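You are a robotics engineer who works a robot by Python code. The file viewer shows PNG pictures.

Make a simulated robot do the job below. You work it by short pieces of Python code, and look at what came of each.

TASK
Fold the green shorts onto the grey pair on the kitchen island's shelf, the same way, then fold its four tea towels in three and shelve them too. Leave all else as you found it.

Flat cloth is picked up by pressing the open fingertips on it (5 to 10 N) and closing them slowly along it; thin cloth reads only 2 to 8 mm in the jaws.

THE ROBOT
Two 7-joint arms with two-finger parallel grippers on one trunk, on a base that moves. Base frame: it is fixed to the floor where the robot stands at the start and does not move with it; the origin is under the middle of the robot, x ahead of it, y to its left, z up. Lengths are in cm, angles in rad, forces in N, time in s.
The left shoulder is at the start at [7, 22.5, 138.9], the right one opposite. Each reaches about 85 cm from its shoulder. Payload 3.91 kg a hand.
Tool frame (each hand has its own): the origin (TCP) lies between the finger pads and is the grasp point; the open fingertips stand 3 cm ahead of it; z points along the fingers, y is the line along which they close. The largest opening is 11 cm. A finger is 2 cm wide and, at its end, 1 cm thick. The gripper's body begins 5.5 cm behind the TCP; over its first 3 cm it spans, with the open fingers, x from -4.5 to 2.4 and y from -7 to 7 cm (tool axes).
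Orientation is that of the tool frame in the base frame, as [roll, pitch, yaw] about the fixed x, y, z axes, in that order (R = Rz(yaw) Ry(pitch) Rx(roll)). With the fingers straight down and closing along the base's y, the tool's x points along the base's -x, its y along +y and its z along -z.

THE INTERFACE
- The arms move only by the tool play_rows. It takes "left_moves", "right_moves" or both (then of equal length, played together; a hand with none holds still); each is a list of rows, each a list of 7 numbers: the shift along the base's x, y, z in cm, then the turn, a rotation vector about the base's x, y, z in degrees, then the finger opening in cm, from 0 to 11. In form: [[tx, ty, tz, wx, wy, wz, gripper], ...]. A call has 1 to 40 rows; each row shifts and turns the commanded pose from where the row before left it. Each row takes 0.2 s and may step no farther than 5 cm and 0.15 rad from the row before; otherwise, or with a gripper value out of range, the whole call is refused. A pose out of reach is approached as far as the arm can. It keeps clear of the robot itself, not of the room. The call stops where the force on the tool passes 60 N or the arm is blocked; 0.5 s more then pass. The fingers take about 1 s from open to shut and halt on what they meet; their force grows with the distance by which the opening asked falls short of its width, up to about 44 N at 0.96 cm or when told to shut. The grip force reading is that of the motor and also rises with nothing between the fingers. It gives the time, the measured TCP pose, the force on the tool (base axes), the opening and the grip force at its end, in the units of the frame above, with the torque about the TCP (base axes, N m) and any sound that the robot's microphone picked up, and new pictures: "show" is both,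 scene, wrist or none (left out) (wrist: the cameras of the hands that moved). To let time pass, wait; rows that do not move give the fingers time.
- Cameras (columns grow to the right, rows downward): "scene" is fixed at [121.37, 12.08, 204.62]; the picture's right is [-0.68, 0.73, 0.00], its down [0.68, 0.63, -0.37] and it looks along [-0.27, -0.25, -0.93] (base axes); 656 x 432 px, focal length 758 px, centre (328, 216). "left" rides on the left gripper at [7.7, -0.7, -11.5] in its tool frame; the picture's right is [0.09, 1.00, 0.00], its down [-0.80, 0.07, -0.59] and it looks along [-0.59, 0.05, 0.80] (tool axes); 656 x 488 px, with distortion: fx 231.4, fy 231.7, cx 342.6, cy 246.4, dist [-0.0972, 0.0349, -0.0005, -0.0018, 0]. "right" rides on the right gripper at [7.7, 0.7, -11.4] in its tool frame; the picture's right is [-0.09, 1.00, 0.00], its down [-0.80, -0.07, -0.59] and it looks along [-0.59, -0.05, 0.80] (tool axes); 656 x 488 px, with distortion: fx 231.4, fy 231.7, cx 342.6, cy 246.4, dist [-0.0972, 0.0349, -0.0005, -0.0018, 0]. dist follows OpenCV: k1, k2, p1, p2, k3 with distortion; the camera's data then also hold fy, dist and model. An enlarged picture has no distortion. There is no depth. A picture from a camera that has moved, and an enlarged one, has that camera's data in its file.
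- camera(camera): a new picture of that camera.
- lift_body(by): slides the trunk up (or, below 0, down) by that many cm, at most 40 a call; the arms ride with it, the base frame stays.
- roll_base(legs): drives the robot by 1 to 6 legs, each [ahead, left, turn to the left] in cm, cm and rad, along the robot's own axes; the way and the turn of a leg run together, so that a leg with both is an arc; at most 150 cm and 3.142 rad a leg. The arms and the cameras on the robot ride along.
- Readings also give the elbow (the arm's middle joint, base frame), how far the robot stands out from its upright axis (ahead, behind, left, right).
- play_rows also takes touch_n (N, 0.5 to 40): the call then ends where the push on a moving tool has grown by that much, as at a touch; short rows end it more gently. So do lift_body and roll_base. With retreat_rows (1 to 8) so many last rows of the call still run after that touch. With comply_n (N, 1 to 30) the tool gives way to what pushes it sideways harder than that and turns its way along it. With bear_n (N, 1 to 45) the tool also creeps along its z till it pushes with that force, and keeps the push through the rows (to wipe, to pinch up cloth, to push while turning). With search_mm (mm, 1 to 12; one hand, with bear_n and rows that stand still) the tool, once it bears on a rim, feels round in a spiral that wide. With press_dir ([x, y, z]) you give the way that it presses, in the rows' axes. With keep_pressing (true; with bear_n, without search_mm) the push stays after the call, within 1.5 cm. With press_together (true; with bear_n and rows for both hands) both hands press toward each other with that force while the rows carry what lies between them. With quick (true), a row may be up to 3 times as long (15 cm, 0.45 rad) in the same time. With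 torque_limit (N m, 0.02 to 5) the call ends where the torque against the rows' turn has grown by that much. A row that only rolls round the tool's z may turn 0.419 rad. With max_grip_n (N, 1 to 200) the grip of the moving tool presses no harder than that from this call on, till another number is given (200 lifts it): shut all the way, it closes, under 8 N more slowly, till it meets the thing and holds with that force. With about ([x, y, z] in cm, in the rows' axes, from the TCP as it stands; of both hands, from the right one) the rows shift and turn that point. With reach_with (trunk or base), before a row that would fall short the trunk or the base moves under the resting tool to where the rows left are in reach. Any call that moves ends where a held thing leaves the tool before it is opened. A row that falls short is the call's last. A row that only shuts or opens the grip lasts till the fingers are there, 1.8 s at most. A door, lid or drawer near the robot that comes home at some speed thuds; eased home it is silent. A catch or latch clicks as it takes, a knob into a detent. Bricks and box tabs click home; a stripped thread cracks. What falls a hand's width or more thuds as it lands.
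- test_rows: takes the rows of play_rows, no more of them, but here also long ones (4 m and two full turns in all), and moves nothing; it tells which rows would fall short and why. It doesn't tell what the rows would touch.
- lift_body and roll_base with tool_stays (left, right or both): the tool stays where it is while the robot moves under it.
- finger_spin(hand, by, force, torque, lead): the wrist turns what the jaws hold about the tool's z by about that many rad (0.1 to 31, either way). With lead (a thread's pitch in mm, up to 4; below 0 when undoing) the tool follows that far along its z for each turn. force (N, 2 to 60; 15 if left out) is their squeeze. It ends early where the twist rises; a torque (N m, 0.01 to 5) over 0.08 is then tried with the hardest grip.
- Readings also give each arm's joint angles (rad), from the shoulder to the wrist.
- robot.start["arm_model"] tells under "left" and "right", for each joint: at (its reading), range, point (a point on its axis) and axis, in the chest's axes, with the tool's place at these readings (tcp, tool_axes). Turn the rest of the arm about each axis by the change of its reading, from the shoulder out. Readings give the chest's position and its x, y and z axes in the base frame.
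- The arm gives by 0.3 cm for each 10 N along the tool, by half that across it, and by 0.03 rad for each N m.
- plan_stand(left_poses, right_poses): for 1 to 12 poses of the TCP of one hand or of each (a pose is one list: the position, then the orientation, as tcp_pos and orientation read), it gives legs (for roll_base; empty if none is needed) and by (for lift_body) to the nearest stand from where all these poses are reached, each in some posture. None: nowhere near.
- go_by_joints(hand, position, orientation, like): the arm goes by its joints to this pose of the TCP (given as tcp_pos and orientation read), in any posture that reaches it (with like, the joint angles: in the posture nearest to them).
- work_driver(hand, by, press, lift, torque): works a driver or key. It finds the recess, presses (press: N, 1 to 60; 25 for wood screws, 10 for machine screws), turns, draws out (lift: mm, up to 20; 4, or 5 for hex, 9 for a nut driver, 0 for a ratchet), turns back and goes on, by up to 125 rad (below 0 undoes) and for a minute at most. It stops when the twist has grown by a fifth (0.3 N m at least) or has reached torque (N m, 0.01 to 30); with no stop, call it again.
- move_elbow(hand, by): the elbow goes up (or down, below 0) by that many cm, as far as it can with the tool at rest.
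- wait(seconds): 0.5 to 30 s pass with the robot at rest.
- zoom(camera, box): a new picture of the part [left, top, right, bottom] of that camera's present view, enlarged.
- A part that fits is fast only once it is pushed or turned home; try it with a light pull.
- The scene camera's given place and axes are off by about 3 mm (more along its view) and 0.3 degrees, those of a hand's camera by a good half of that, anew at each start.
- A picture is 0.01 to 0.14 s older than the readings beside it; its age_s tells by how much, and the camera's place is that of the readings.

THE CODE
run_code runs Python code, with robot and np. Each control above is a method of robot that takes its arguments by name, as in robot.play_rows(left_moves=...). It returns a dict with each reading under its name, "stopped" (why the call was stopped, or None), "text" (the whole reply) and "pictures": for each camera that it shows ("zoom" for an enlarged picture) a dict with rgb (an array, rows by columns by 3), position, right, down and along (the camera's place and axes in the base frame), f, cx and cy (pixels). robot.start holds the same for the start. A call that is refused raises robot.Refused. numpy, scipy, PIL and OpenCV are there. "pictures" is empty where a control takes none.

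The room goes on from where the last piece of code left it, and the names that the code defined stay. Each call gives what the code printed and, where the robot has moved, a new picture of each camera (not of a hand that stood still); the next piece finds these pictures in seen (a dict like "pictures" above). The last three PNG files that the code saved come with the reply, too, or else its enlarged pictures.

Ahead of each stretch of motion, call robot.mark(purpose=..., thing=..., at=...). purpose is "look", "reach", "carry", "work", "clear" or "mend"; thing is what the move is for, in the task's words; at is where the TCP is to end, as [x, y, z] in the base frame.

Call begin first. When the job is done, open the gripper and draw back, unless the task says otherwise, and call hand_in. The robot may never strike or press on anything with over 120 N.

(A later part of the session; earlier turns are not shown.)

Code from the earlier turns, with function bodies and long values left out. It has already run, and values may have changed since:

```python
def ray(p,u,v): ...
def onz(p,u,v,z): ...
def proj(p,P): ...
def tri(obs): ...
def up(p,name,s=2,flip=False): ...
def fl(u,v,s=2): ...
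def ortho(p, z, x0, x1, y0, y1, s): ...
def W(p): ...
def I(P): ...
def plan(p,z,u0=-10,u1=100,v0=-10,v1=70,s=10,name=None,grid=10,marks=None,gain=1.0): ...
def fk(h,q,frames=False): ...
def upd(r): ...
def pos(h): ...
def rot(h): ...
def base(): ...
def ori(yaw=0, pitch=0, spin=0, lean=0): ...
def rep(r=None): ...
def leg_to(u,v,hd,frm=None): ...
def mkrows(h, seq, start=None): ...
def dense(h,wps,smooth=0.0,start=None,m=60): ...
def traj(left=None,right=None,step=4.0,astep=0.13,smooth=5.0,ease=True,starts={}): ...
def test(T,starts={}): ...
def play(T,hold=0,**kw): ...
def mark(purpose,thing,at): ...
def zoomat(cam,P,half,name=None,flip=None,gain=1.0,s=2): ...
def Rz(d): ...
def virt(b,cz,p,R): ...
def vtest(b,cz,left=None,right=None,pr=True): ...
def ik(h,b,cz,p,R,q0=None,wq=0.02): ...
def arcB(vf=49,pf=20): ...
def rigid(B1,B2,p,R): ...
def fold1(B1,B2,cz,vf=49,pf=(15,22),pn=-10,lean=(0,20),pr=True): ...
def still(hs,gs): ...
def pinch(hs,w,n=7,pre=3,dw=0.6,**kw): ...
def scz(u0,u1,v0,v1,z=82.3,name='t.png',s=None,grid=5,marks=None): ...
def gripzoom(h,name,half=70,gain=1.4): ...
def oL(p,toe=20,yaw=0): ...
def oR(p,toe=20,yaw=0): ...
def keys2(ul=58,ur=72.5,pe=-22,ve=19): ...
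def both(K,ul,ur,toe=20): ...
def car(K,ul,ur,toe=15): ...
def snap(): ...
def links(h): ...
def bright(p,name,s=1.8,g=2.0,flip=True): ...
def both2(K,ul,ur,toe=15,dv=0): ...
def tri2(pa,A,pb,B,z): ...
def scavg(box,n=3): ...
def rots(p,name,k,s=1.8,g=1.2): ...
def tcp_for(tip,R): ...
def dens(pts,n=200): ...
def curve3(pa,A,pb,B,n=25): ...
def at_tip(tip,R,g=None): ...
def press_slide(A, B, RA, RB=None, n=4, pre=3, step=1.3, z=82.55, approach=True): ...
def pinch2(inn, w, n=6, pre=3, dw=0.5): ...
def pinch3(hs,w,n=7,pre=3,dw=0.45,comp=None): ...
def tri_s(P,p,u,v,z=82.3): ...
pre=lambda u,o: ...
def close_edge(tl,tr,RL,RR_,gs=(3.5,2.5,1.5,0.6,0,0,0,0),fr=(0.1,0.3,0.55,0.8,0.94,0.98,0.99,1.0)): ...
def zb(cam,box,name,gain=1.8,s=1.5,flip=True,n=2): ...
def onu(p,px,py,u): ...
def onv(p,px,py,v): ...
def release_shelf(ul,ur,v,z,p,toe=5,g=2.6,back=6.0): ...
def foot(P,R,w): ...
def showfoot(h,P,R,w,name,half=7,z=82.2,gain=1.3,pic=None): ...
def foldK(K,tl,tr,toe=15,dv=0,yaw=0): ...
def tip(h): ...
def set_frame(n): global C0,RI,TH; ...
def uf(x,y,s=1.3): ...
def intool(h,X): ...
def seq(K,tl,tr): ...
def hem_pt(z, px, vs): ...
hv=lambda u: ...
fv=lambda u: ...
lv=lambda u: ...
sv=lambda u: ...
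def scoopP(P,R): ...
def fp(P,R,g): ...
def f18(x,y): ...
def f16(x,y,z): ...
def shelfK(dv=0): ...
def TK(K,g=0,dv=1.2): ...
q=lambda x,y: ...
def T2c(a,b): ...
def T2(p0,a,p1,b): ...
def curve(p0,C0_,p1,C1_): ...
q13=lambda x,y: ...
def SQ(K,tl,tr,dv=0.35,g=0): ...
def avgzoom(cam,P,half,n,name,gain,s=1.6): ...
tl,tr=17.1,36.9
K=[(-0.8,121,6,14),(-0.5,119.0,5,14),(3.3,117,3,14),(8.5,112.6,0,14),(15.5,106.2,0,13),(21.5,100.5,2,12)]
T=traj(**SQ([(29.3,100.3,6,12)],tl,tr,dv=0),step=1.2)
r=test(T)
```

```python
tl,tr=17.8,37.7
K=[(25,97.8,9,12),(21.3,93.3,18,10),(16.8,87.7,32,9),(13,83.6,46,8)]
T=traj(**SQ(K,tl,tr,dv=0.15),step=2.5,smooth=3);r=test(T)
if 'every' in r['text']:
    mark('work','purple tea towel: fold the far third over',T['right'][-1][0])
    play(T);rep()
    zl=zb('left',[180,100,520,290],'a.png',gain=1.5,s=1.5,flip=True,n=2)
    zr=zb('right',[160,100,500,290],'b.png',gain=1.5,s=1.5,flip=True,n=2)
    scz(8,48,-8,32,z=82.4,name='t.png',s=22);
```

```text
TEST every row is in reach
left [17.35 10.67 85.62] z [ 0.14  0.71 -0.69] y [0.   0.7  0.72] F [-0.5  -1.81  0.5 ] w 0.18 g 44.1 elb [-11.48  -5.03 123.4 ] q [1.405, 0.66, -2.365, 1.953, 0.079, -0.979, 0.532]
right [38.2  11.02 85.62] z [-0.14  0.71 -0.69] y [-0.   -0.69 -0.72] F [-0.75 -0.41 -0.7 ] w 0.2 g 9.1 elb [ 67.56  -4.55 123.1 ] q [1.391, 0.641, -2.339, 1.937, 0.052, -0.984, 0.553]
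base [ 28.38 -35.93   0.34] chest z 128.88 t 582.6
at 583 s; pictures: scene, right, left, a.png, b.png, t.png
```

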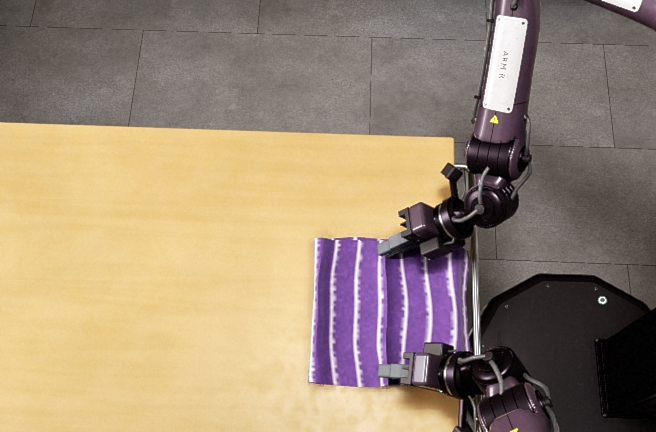

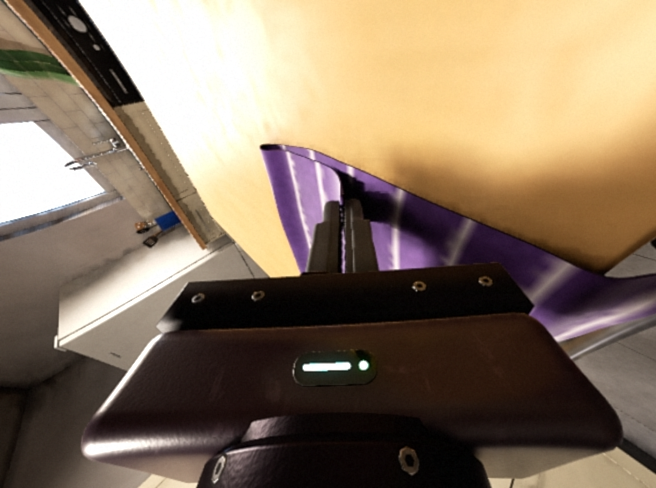

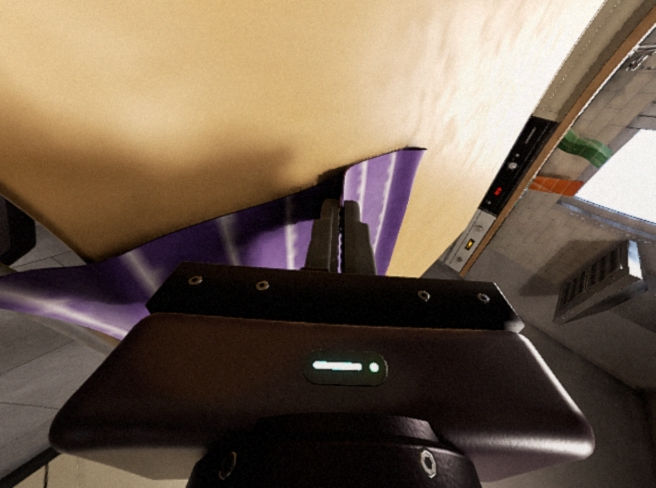

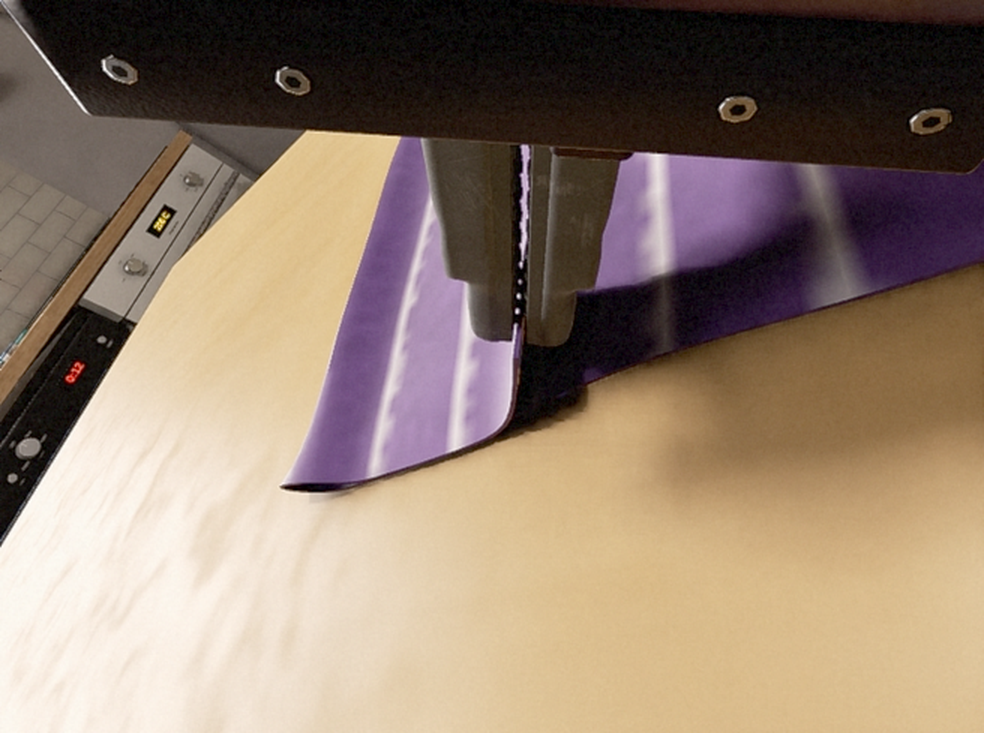

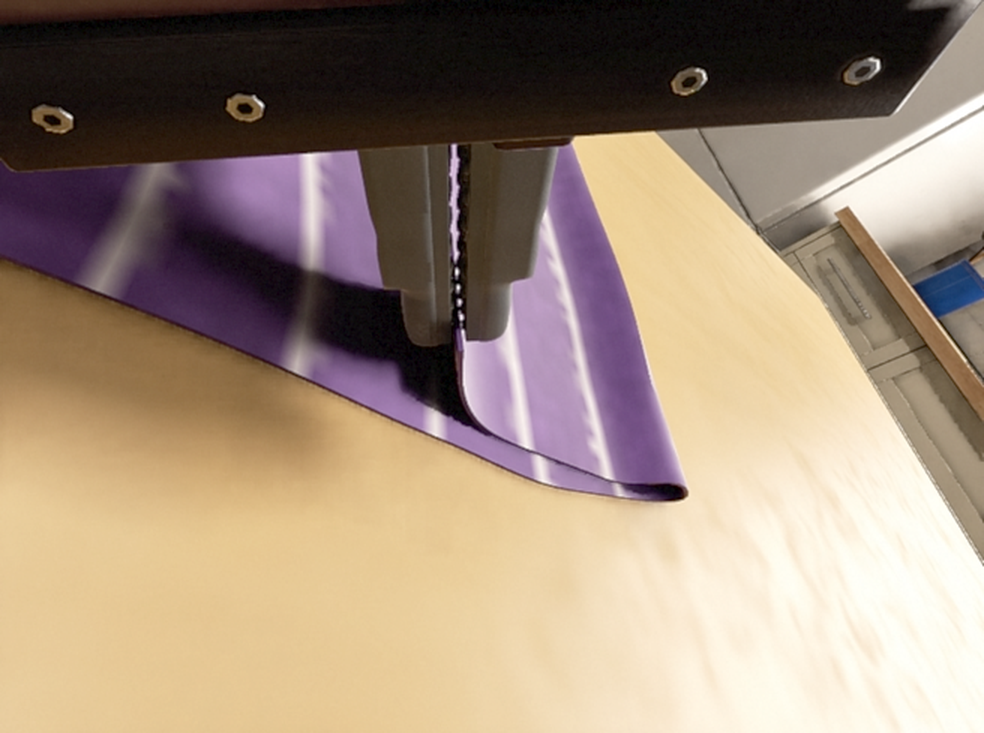

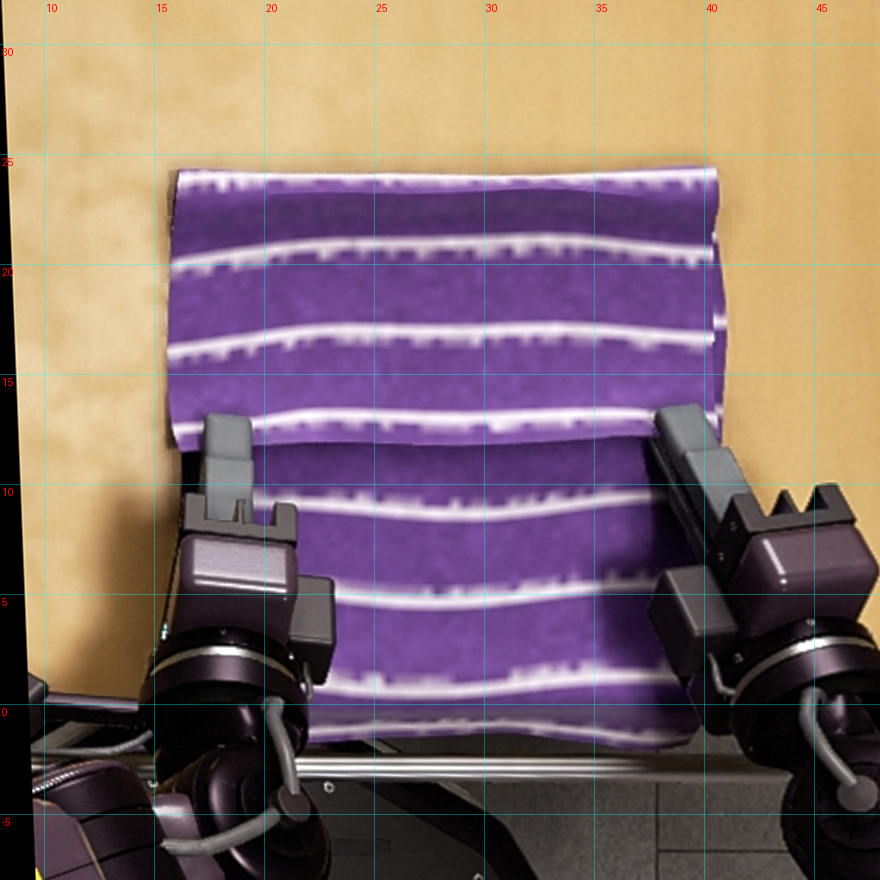

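```python
T={}
for h,o in(('left',oL),('right',oR)):
    p=pos(h);R=o(46,8);n=np.array([0,.7,.72]);bk=np.array([0,-1.,0])
    T[h]=[(p+n*.45+bk*.1,R,1.0),(p+n*1.0+bk*.25,R,2.2),(p+n*1.05+bk*.45,R,2.2),(p+n*1.05+bk*1.0,R,2.2),(p+n*1.05+bk*2.2,R,2.2)]
st={h:T[h][-1] for h in T}
for pe in (75,70,65,60):
    K=[(6,84.8,48,8),(-1.5,85.0,(50+pe)/2,8),(-5.3,83.8,pe-3,8),(-5.8,82.2,pe,8)]
    T2=traj(**SQ(K,17.9,37.9,dv=0,g=3.0),step=3,smooth=2,starts=st)
    TT={h:T[h]+T2[h] for h in T};print(pe);r=test(TT)
    if 'every' in r['text']: break
```

```text
75
TEST every row is in reach
at 583 s; pictures: scene
```

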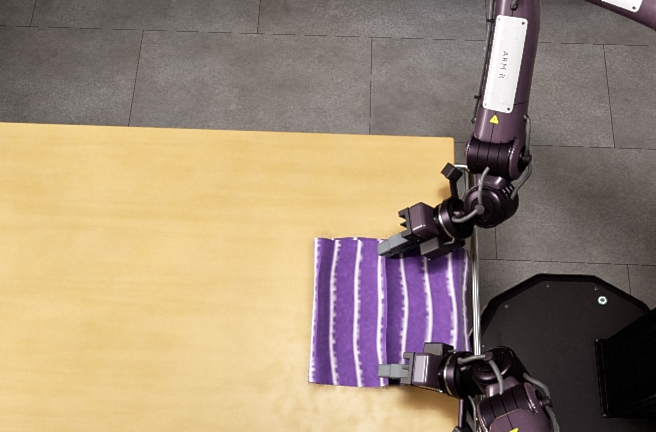

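```python
mark('reach','purple tea towel: near hem',tcp_for([37.9,-1,80.7],oR(75,8)))
play(TT);rep()
zl=zb('left',[250,100,450,280],'a.png',gain=1.9,s=1.6,flip=True,n=2)
zr=zb('right',[230,100,430,280],'b.png',gain=1.9,s=1.6,flip=True,n=2)
Z=scz(8,48,-8,32,z=82.4,name='t.png',s=22);
```

```text
left [17.45 -8.73 83.03] z [ 0.14  0.96 -0.25] y [-0.    0.26  0.97] F [-1.36 -3.44 -0.4 ] w 2.98 g 0.2 elb [-10.8  -30.87 103.9 ] q [-0.065, 0.651, -1.66, 1.738, 1.442, -0.087, -1.065]
right [38.31 -8.7  82.98] z [-0.14  0.96 -0.26] y [ 0.   -0.26 -0.97] F [-0.09  0.21  0.  ] w 3.0 g 0.1 elb [ 66.87 -30.92 103.6 ] q [-0.075, 0.628, -1.646, 1.733, 1.438, -0.089, -1.086]
base [ 28.38 -35.93   0.34] chest z 128.91 t 586.4
at 586 s; pictures: scene, right, left, a.png, b.png, t.png
```

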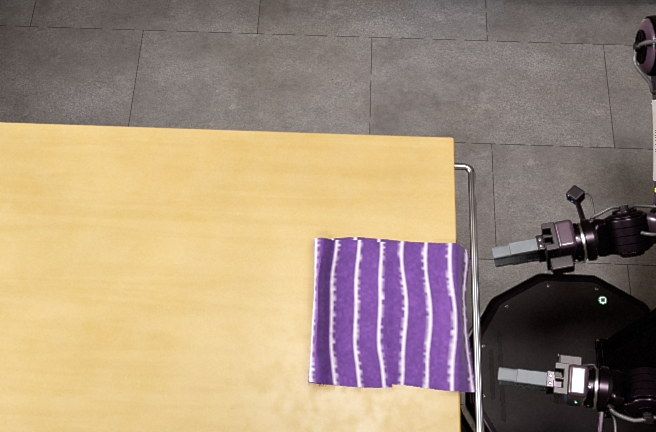

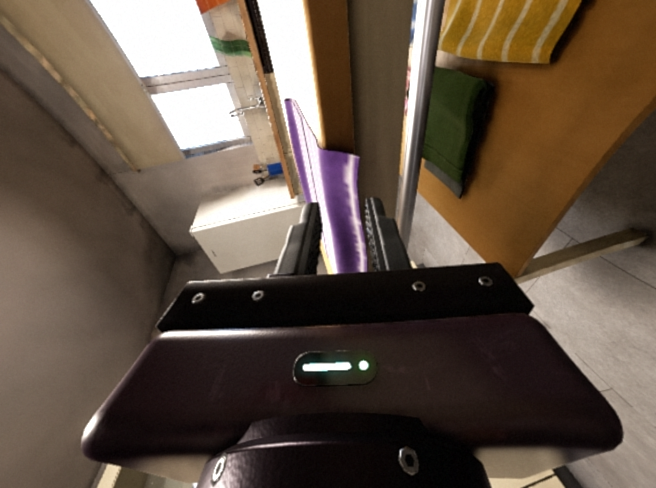

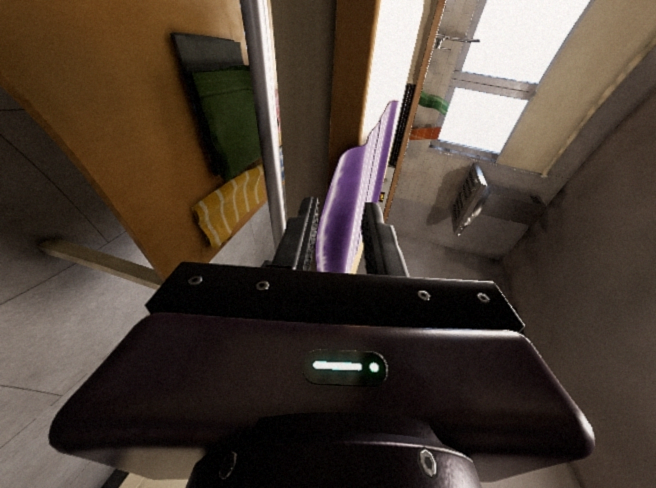

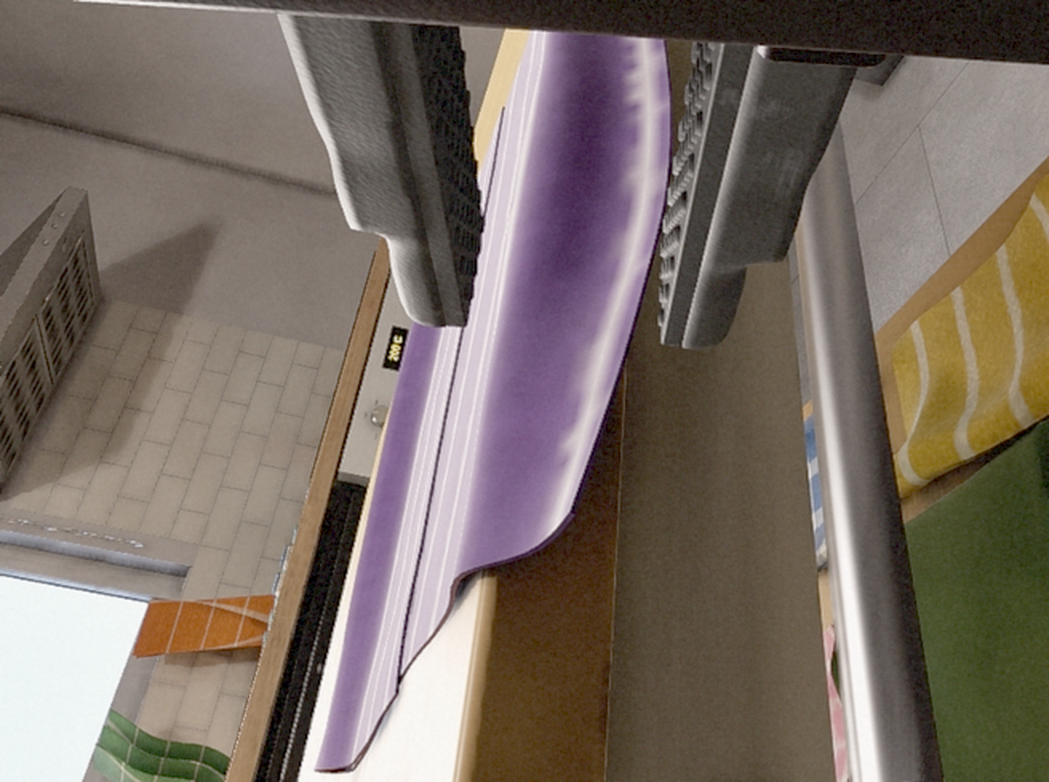

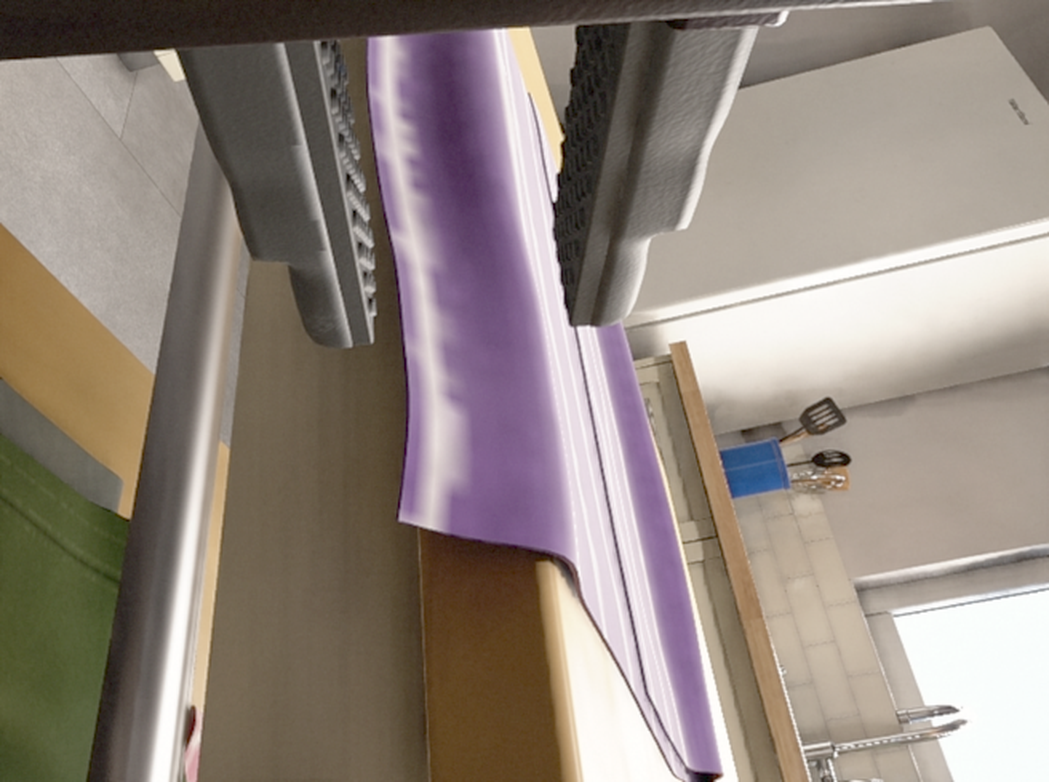

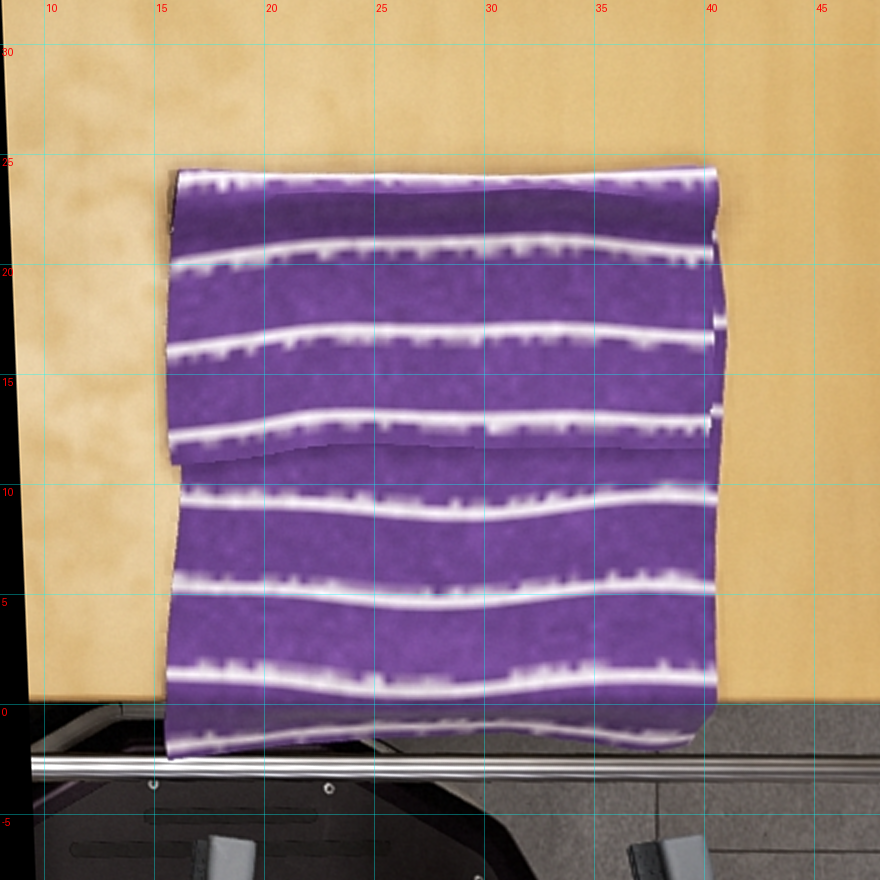

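```python
def sray(u,v,z=82.4):
    uv=proj(Z,W([[u,v,z]]))[0];return (Z,uv[0],uv[1])
def hem_at(zc,C,u,v):
    Cd=np.array([np.interp(np.linspace(0,len(C)-1,120),np.arange(len(C)),np.array(C)[:,i]) for i in range(2)]).T
    best=min(((sum(tri([sray(u,v),(zc,*f16(*b,zc))])[1]),tuple(b)) for b in Cd),key=lambda t:t[0])
    X,e=tri([sray(u,v),(zc,*f16(*best[1],zc))]);return I(X).round(2),e,np.round(best[1])
CL=[(572,515),(600,440),(628,350),(655,250),(670,150),(667,50)]
CR=[(399,520),(407,450),(406,380),(397,280),(382,200),(370,110)]
for u,v in [(15.6,-2.5),(17,-2.3),(18.5,-2.1),(20,-1.9),(22,-1.65)]: print('L',u,hem_at(zl,CL,u,v))
for u,v in [(39.5,-1.5),(38,-1.95),(36.5,-2.0),(35,-1.8),(33,-1.5)]: print('R',u,hem_at(zr,CR,u,v))
print('side L',[onu(zl,*f16(*a,zl),15.6).round(1).tolist() for a in [(572,515),(545,545),(500,565),(460,577)]])
print('side R',[onu(zr,*f16(*a,zr),40.2).round(1).tolist() for a in [(399,520),(440,533),(500,545),(565,557)]])
```

```text
L 15.6 (array([15.87, -2.82, 80.7 ]), [0.0, 0.0], array([583., 487.]))
L 17 (array([17.35, -2.68, 80.3 ]), [0.01, 0.01], array([606., 420.]))
L 18.5 (array([18.95, -2.55, 79.92]), [0.01, 0.01], array([626., 356.]))
L 20 (array([20.56, -2.41, 79.58]), [0.0, 0.0], array([642., 298.]))
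L 22 (array([22.7 , -2.24, 79.19]), [0.02, 0.02], array([658., 231.]))
R 39.5 (array([40.27, -2.08, 79.67]), [0.22, 0.22], array([399., 520.]))
R 38 (array([38.86, -2.4 , 79.9 ]), [0.0, 0.0], array([407., 449.]))
R 36.5 (array([37.3 , -2.45, 79.96]), [0.01, 0.01], array([405., 374.]))
R 35 (array([35.82, -2.26, 79.83]), [0.0, 0.0], array([401., 319.]))
R 33 (array([33.84, -2.  , 79.62]), [0.01, 0.01], array([392., 254.]))
side L [[15.6, -2.2, 80.7], [15.6, -0.6, 80.8], [15.6, 0.8, 81.4], [15.6, 1.9, 82.0]]
side R [[40.2, -2.4, 79.7], [40.2, -1.5, 80.2], [40.2, -0.5, 81.1], [40.2, 0.7, 82.1]]
at 586 s; pictures: none, as the robot has not moved
```

```python
tl,tr=17.9,37.9
for pg in (85,80,75):
  for (vd,zd,pd) in [(-13,87.5,45),(-12.5,88.5,25),(-11.5,91,15),(-11,92,0)]:
    K=[(-4.5,81.3,pg,8),(-1.05,80.87,pg,8),(-3,84,62,10),(vd,zd,pd,12),(-5,94,-3,12),(1.5,92,-17,10),(6,87.5,-31,9),(8.7,83.9,-39,8)]
    T=traj(**SQ(K,tl,tr,dv=0),step=4,astep=0.15,smooth=1,ease=False)
    r=robot.test_rows(**{h+'_moves':mkrows(h,w) for h,w in T.items()}) if len(T['left'])<=40 else None
    print(pg,vd,zd,pd,len(T['left']),r['text'][:260] if r else None)
  if pg==80: break
```

```text
85 -13 87.5 45 18 left hand would fall short: row 9, 10, 11, 12, 13 (row 9: the arm would meet the robot's body; short by 2.2 cm and 0.14 rad; another posture of the arm reaches the last pose; with reach_with the robot looks for a place from which the rows are in reach)
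right h
85 -12.5 88.5 25 18 left hand would fall short: row 9, 10, 11, 12, 13, 16 (row 9: the arm would meet the robot's body; short by 0.5 cm and 0.035 rad; another posture of the arm reaches the last pose; with reach_with the robot looks for a place from which the rows are in reach)
ri
85 -11.5 91 15 18 left hand would fall short: row 10, 11, 12 (row 10: joint 4 at its end (1 is at the shoulder); short by 1.9 cm and 0.14 rad; another posture of the arm reaches the last pose; with reach_with the robot looks for a place from which the rows are in reach)
right h
85 -11 92 0 19 left hand would fall short: row 11, 12, 13, 14, 15, 16, 17, 18, 19 (row 11: the arm would meet the robot's body; short by 0.5 cm and 0.052 rad; another posture of the arm reaches the last pose; with reach_with the robot looks for a place from which the rows ar
80 -13 87.5 45 17 left hand would fall short: row 8, 9, 10, 11, 12 (row 8: the arm would meet the robot's body; short by 1.5 cm and 0.105 rad; another posture of the arm reaches the last pose; with reach_with the robot looks for a place from which the rows are in reach)
right h
80 -12.5 88.5 25 17 left hand would fall short: row 8, 9, 10, 11, 12, 15 (row 8: the arm would meet the robot's body; short by 0.4 cm and 0.017 rad; another posture of the arm reaches the last pose; with reach_with the robot looks for a place from which the rows are in reach)
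rig
80 -11.5 91 15 17 left hand would fall short: row 9, 10, 11, 12, 15 (row 9: joint 4 at its end (1 is at the shoulder); short by 1.8 cm and 0.14 rad; another posture of the arm reaches the last pose; with reach_with the robot looks for a place from which the rows are in reach)
r
80 -11 92 0 18 left hand would fall short: row 10, 11, 12, 13, 14, 15, 16, 17, 18 (row 10: the arm would meet the robot's body; short by 0.6 cm and 0.052 rad; another posture of the arm reaches the last pose; with reach_with the robot looks for a place from which the rows ar
at 586 s; pictures: scene
```

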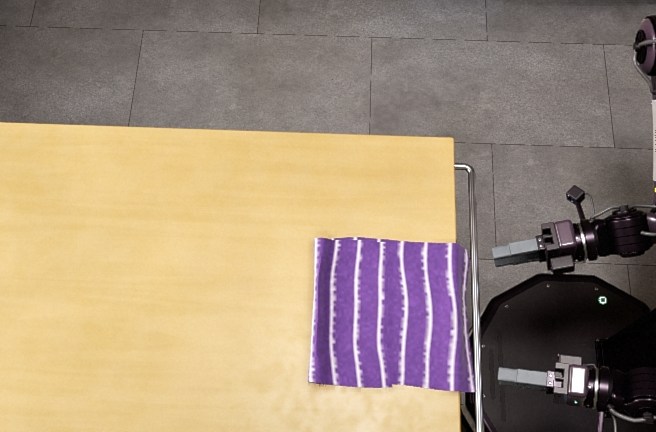

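```python
for b,cz in [(-47,129),(-47,120),(-44,129),(-42,129),(-41,129)]:
  for pe in (-38,-30,-22):
    K=[(-1.05+(b+35.9)*0,80.87,85,8),(-3,84,62,10),(-12.5,88,35,12),(-5,94,0,12),(1.5,92,pe*.45,10),(6,87.5,pe*.8,9),(8.7,83.9,pe,8),(13,85,pe*.9,8)]
    S=SQ(K,tl,tr,dv=0);r=vtest((28.4,b,0),cz,left=S['left'],right=S['right'],pr=False)
    print(b,cz,pe,r['text'][:150].replace('\n',' | '))
    if 'every' in r['text']: break
```

```text
-47 129 -38 left hand would fall short: row 6, 7, 8 (row 6: joint 3 at its end (1 is at the shoulder); short by 1.1 cm and 0.035 rad; no clear posture reaches the
-47 129 -30 left hand would fall short: row 7, 8 (row 7: joint 3 at its end (1 is at the shoulder); short by 3.7 cm and 0.087 rad; the last pose is in reach with 
-47 129 -22 left hand would fall short: row 7, 8 (row 7: joint 3 at its end (1 is at the shoulder); short by 0.8 cm and 0.017 rad; another posture of the arm reac
-47 120 -38 left hand would fall short: row 3, 4, 5, 6, 7, 8 (row 3: joint 4 at its end (1 is at the shoulder); short by 3.1 cm and 0.157 rad; no clear posture re
-47 120 -30 left hand would fall short: row 3, 4, 5, 6, 7, 8 (row 3: joint 4 at its end (1 is at the shoulder); short by 3.1 cm and 0.157 rad; another posture of 
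-47 120 -22 left hand would fall short: row 3, 4, 5, 6, 7, 8 (row 3: joint 4 at its end (1 is at the shoulder); short by 3.1 cm and 0.157 rad; another posture of 
-44 129 -38 left hand would fall short: row 4, 5, 6, 7, 8 (row 4: the arm would meet the robot's body; short by 4.2 cm and 0.227 rad; the last pose is in reach wi
-44 129 -30 left hand would fall short: row 4, 5, 6, 7, 8 (row 4: the arm would meet the robot's body; short by 4.2 cm and 0.227 rad; another posture of the arm r
-44 129 -22 left hand would fall short: row 4, 5, 6, 7, 8 (row 4: the arm would meet the robot's body; short by 4.2 cm and 0.227 rad; another posture of the arm r
-42 129 -38 left hand would fall short: row 4, 5, 6, 7, 8 (row 4: the arm would meet the robot's body; short by 4.5 cm and 0.244 rad; another posture of the arm r
-42 129 -30 left hand would fall short: row 4, 5, 6, 7, 8 (row 4: the arm would meet the robot's body; short by 4.5 cm and 0.244 rad; another posture of the arm r
-42 129 -22 left hand would fall short: row 4, 5, 6, 7, 8 (row 4: the arm would meet the robot's body; short by 4.5 cm and 0.244 rad; another posture of the arm r
-41 129 -38 left hand would fall short: row 4, 5, 6, 7, 8 (row 4: the arm would meet the robot's body; short by 5.1 cm and 0.279 rad; another posture of the arm r
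-41 129 -30 left hand would fall short: row 4, 5, 6, 7, 8 (row 4: the arm would meet the robot's body; short by 5.1 cm and 0.279 rad; another posture of the arm r
-41 129 -22 left hand would fall short: row 4, 5, 6, 7, 8 (row 4: the arm would meet the robot's body; short by 5.1 cm and 0.279 rad; another posture of the arm r
at 586 s; pictures: scene
```

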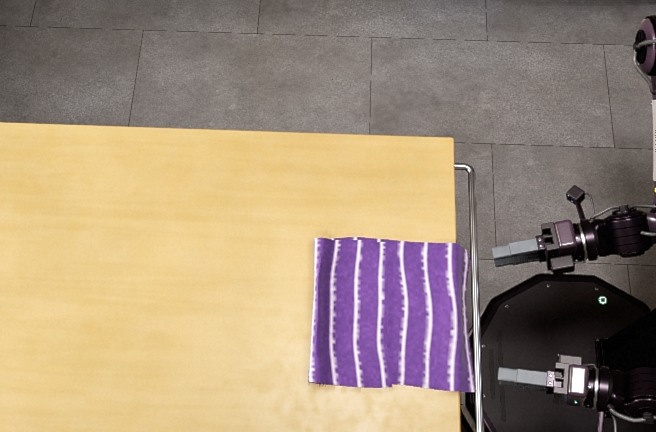

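```python
ok=[]
for b,cz in [(-46,129),(-45,129),(-46,125),(-44,129),(-44,125),(-43,129)]:
  for toe in (8,):
   for pe in (-34,-28,-22):
    d=-35.9-b
    K=[(-1.05-d,80.87,85,8),(-2.5-d,84.5,72,8),(-12.8,87,62,8),(-7,91.5,50,9),(-1,93,25,10),(3.3,90.8,0,10),(6.5,87.2,pe*.65,toe),(8.5,83.8,pe,toe),(11.5,85,pe*.8,toe)]
    S=SQ(K,tl,tr,dv=0);r=vtest((28.2,b,0),cz,left=S['left'],right=S['right'],pr=False)
    print(b,cz,toe,pe,r['text'][:130].replace('\n',' | '))
    if 'every' in r['text']: ok.append((b,cz,pe));break
print(ok)
```

```text
-46 129 8 -34 left hand would fall short: row 7, 8, 9 (row 7: joint 6 at its end (1 is at the shoulder); short by 3.7 cm and 0.244 rad; another 
-46 129 8 -28 left hand would fall short: row 7 (row 7: the arm would meet the robot's body; short by 2.4 cm and 0.14 rad; another posture of th
-46 129 8 -22 every row is in reach
-45 129 8 -34 left hand would fall short: row 7, 8, 9 (row 7: the arm would meet the robot's body; short by 4.2 cm and 0.279 rad; another postur
-45 129 8 -28 left hand would fall short: row 7, 8 (row 7: the arm would meet the robot's body; short by 3.7 cm and 0.209 rad; another posture o
-45 129 8 -22 every row is in reach
-46 125 8 -34 left hand would fall short: row 4, 6, 7, 8, 9 (row 4: the arm would meet the robot's body; short by 2.0 cm and 0.052 rad; another 
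-46 125 8 -28 left hand would fall short: row 4, 6, 7, 8, 9 (row 4: the arm would meet the robot's body; short by 2.0 cm and 0.052 rad; another 
-46 125 8 -22 left hand would fall short: row 4, 6, 7, 8, 9 (row 4: the arm would meet the robot's body; short by 2.0 cm and 0.052 rad; another 
-44 129 8 -34 left hand would fall short: row 7, 8, 9 (row 7: the arm would meet the robot's body; short by 4.4 cm and 0.297 rad; another postur
-44 129 8 -28 left hand would fall short: row 7, 8, 9 (row 7: the arm would meet the robot's body; short by 3.7 cm and 0.209 rad; another postur
-44 129 8 -22 left hand would fall short: row 7, 8 (row 7: the arm would meet the robot's body; short by 2.1 cm and 0.105 rad; another posture o
-44 125 8 -34 left hand would fall short: row 4, 5, 6, 7, 8, 9 (row 4: the arm would meet the robot's body; short by 2.9 cm and 0.07 rad; anothe
-44 125 8 -28 left hand would fall short: row 4, 5, 6, 7, 8, 9 (row 4: the arm would meet the robot's body; short by 2.9 cm and 0.07 rad; anothe
-44 125 8 -22 left hand would fall short: row 4, 5, 6, 7, 8, 9 (row 4: the arm would meet the robot's body; short by 2.9 cm and 0.07 rad; anothe
-43 129 8 -34 left hand would fall short: row 7, 8, 9 (row 7: joint 6 at its end (1 is at the shoulder); short by 4.6 cm and 0.314 rad; another 
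-43 129 8 -28 left hand would fall short: row 7, 8, 9 (row 7: the arm would meet the robot's body; short by 4.1 cm and 0.227 rad; another postur
-43 129 8 -22 left hand would fall short: row 7, 8 (row 7: joint 6 at its end (1 is at the shoulder); short by 1.8 cm and 0.087 rad; another pos
[(-46, 129, -22), (-45, 129, -22)]
at 586 s; pictures: scene
```

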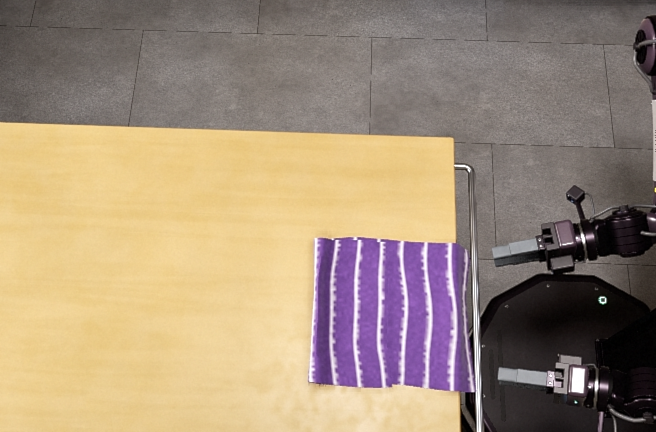

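```python
RL,RR=oL(85,8),oR(85,8)
PL,PR=np.array([17.9,-1.05,80.95]),np.array([37.9,-0.9,80.85])
T=traj(left=[at_tip(PL+[-.4,-3.3,0.2],oL(83,8),3.4),at_tip(PL,RL,3.4)],right=[at_tip(PR+[.4,-3.4,0.2],oR(83,8),3.4),at_tip(PR,RR,3.4)],step=1.4,smooth=1.2);r=test(T)
if 'every' in r['text']:
    mark('reach','purple tea towel: near hem',T['right'][-1][0])
    play(T);rep()
    zl=zb('left',[270,120,430,260],'a.png',gain=1.9,s=1.3,flip=True,n=2)
    zr=zb('right',[255,120,415,260],'b.png',gain=1.9,s=1.3,flip=True,n=2)
```

```text
TEST every row is in reach
left [17.57 -3.96 81.22] z [ 0.14  0.99 -0.09] y [0.   0.09 1.  ] F [-1.74 -4.04 -0.8 ] w 3.38 g 0.0 elb [ -7.69 -33.39 102.4 ] q [-0.18, 0.531, -1.344, 1.527, 1.272, 0.161, -1.014]
right [38.33 -3.81 81.2 ] z [-0.14  0.99 -0.09] y [-0.   -0.09 -1.  ] F [ 0.64 -0.02 -0.4 ] w 3.4 g 0.1 elb [ 63.81 -33.43 102.1 ] q [-0.185, 0.511, -1.332, 1.518, 1.264, 0.168, -1.018]
base [ 28.38 -35.93   0.34] chest z 128.85 t 587.9
at 588 s; pictures: scene, right, left, a.png, b.png
```

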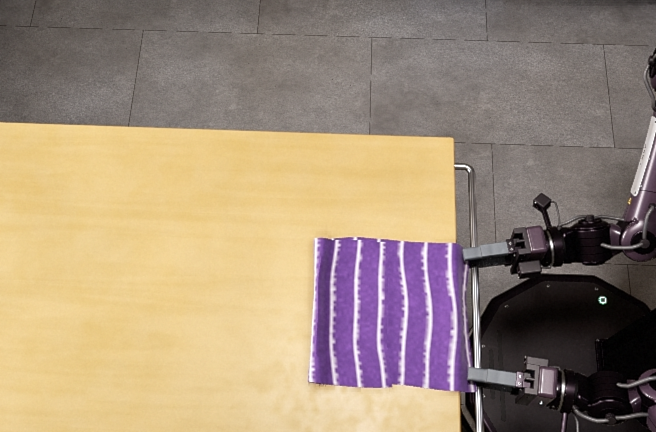

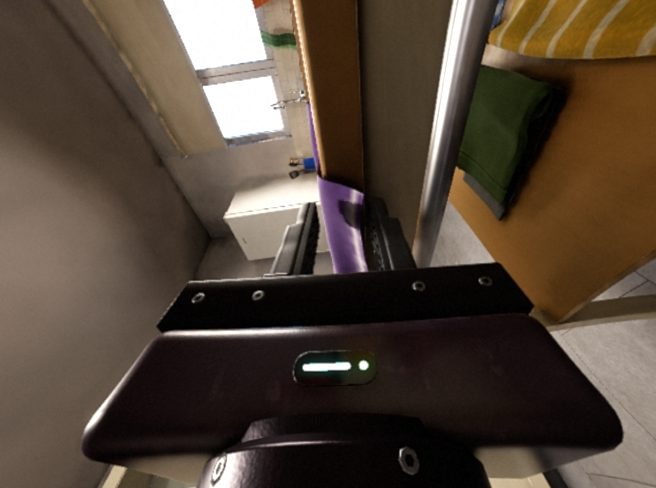

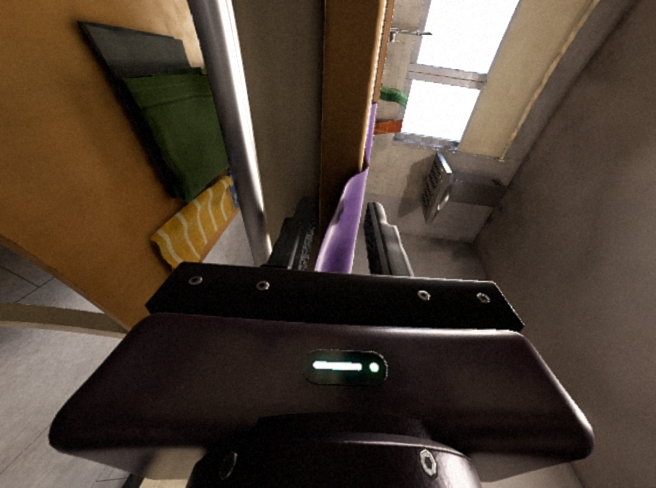

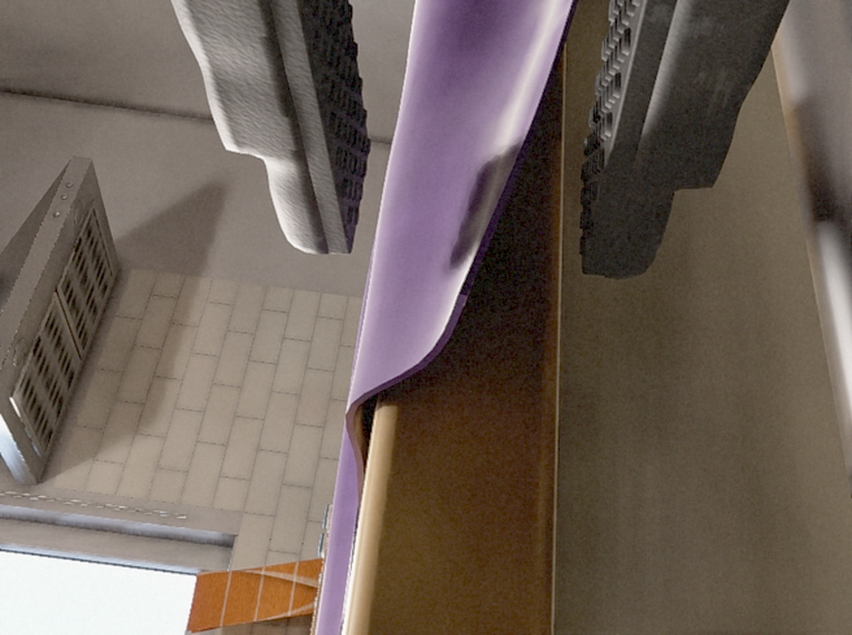

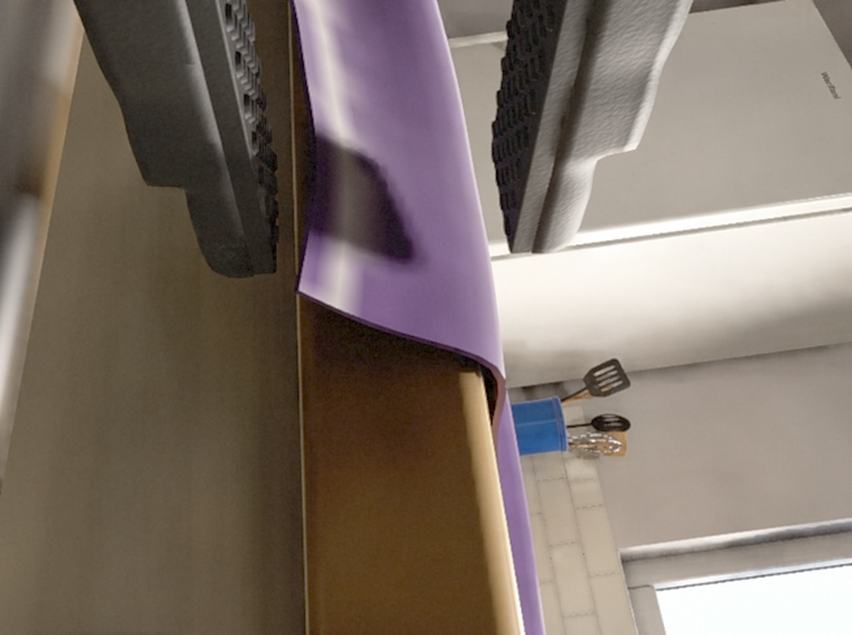

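```python
close_edge(PL+[0,-.05,.3],PR+[0,-.1,.3],RL,RR,gs=(2.5,1.6,0.7,0,0,0,0),fr=(0.1,0.3,0.5,0.7,0.8,0.9,1.0));rep()
zl=zb('left',[270,120,430,260],'a.png',gain=1.9,s=1.1,flip=True,n=2)
zr=zb('right',[255,120,415,260],'b.png',gain=1.9,s=1.1,flip=True,n=2)
```

```text
left [17.47 -4.11 81.47] z [ 0.14  0.99 -0.09] y [-0.    0.09  1.  ] F [-2.27 -4.51 -1.1 ] w 0.2 g 11.8 elb [ -7.6  -34.52 102.6 ] q [-0.227, 0.527, -1.279, 1.543, 1.23, 0.202, -1.028]
right [38.35 -4.01 81.45] z [-0.14  0.99 -0.08] y [ 0.   -0.08 -1.  ] F [0.19 0.23 0.6 ] w 0.2 g 43.9 elb [ 63.54 -34.52 102.3 ] q [-0.232, 0.499, -1.269, 1.524, 1.229, 0.22, -1.047]
base [ 28.38 -35.93   0.34] chest z 128.9 t 594.8
at 595 s; pictures: scene, right, left, a.png, b.png
```

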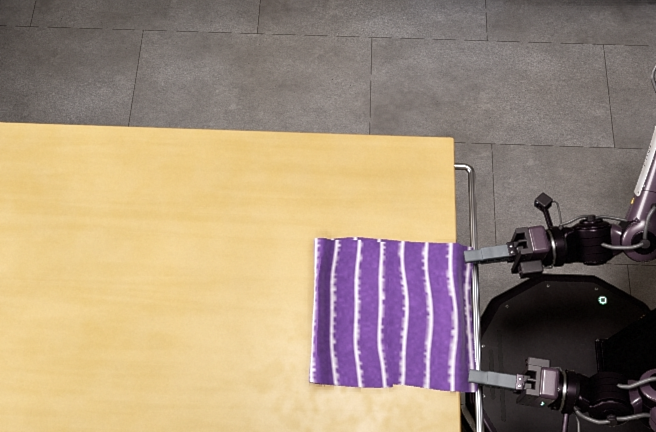

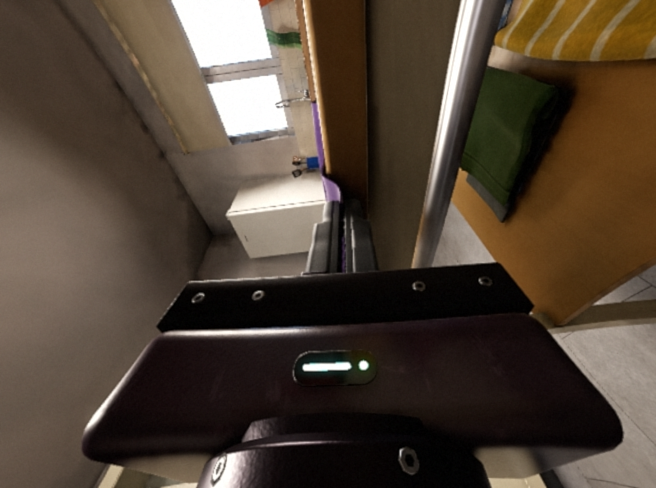

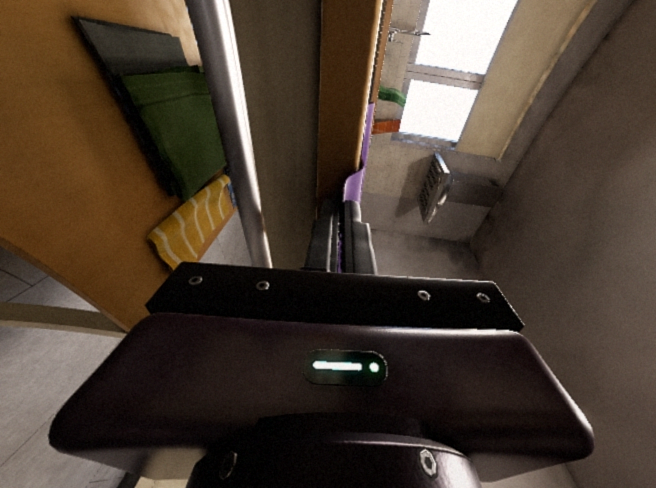

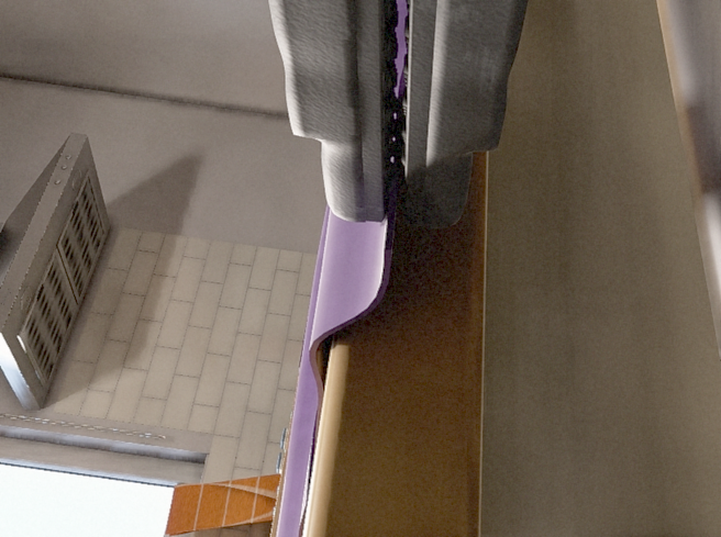

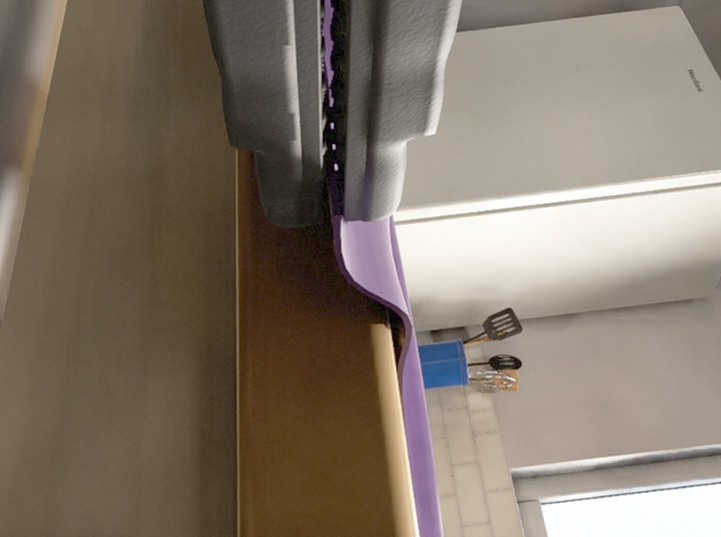

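```python
tl,tr=17.9,37.9
T=traj(**SQ([(-2.2,83.8,78,8),(-2.8,86.5,68,8)],tl,tr,dv=0),step=2,smooth=1.5);r=test(T)
if 'every' in r['text']:
    mark('work','purple tea towel: draw it to the edge for the second fold',[38.3,-15.5,87.6])
    play(T)
    r=upd(robot.roll_base(legs=[leg_to(28.3,-45.9,0.34)]));print(r['stopped']);rep()
    Z=scz(8,48,-18,22,z=82.4,name='t.png',s=22)
    zl=zb('left',[230,60,450,260],'a.png',gain=1.6,s=1.2,flip=True,n=1)
    zr=zb('right',[230,60,450,260],'b.png',gain=1.6,s=1.2,flip=True,n=1)
```

```text
TEST every row is in reach
None
left [ 17.29 -15.36  87.64] z [ 0.14  0.92 -0.37] y [-0.    0.37  0.93] F [-2.01 -3.28 -0.6 ] w 0.2 g 11.4 elb [-13.09 -44.95 106.2 ] q [-0.279, 0.74, -1.286, 2.058, 1.152, -0.188, -1.269]
right [ 38.15 -15.51  87.57] z [-0.14  0.92 -0.37] y [ 0.   -0.38 -0.93] F [ 0.56 -1.66 -0.1 ] w 0.19 g 44.1 elb [ 68.57 -45.26 105.6 ] q [-0.295, 0.7, -1.278, 2.047, 1.155, -0.188, -1.299]
base [ 28.13 -45.85  -0.  ] chest z 128.9 t 598.7
at 599 s; pictures: scene, right, left, t.png, a.png, b.png
```

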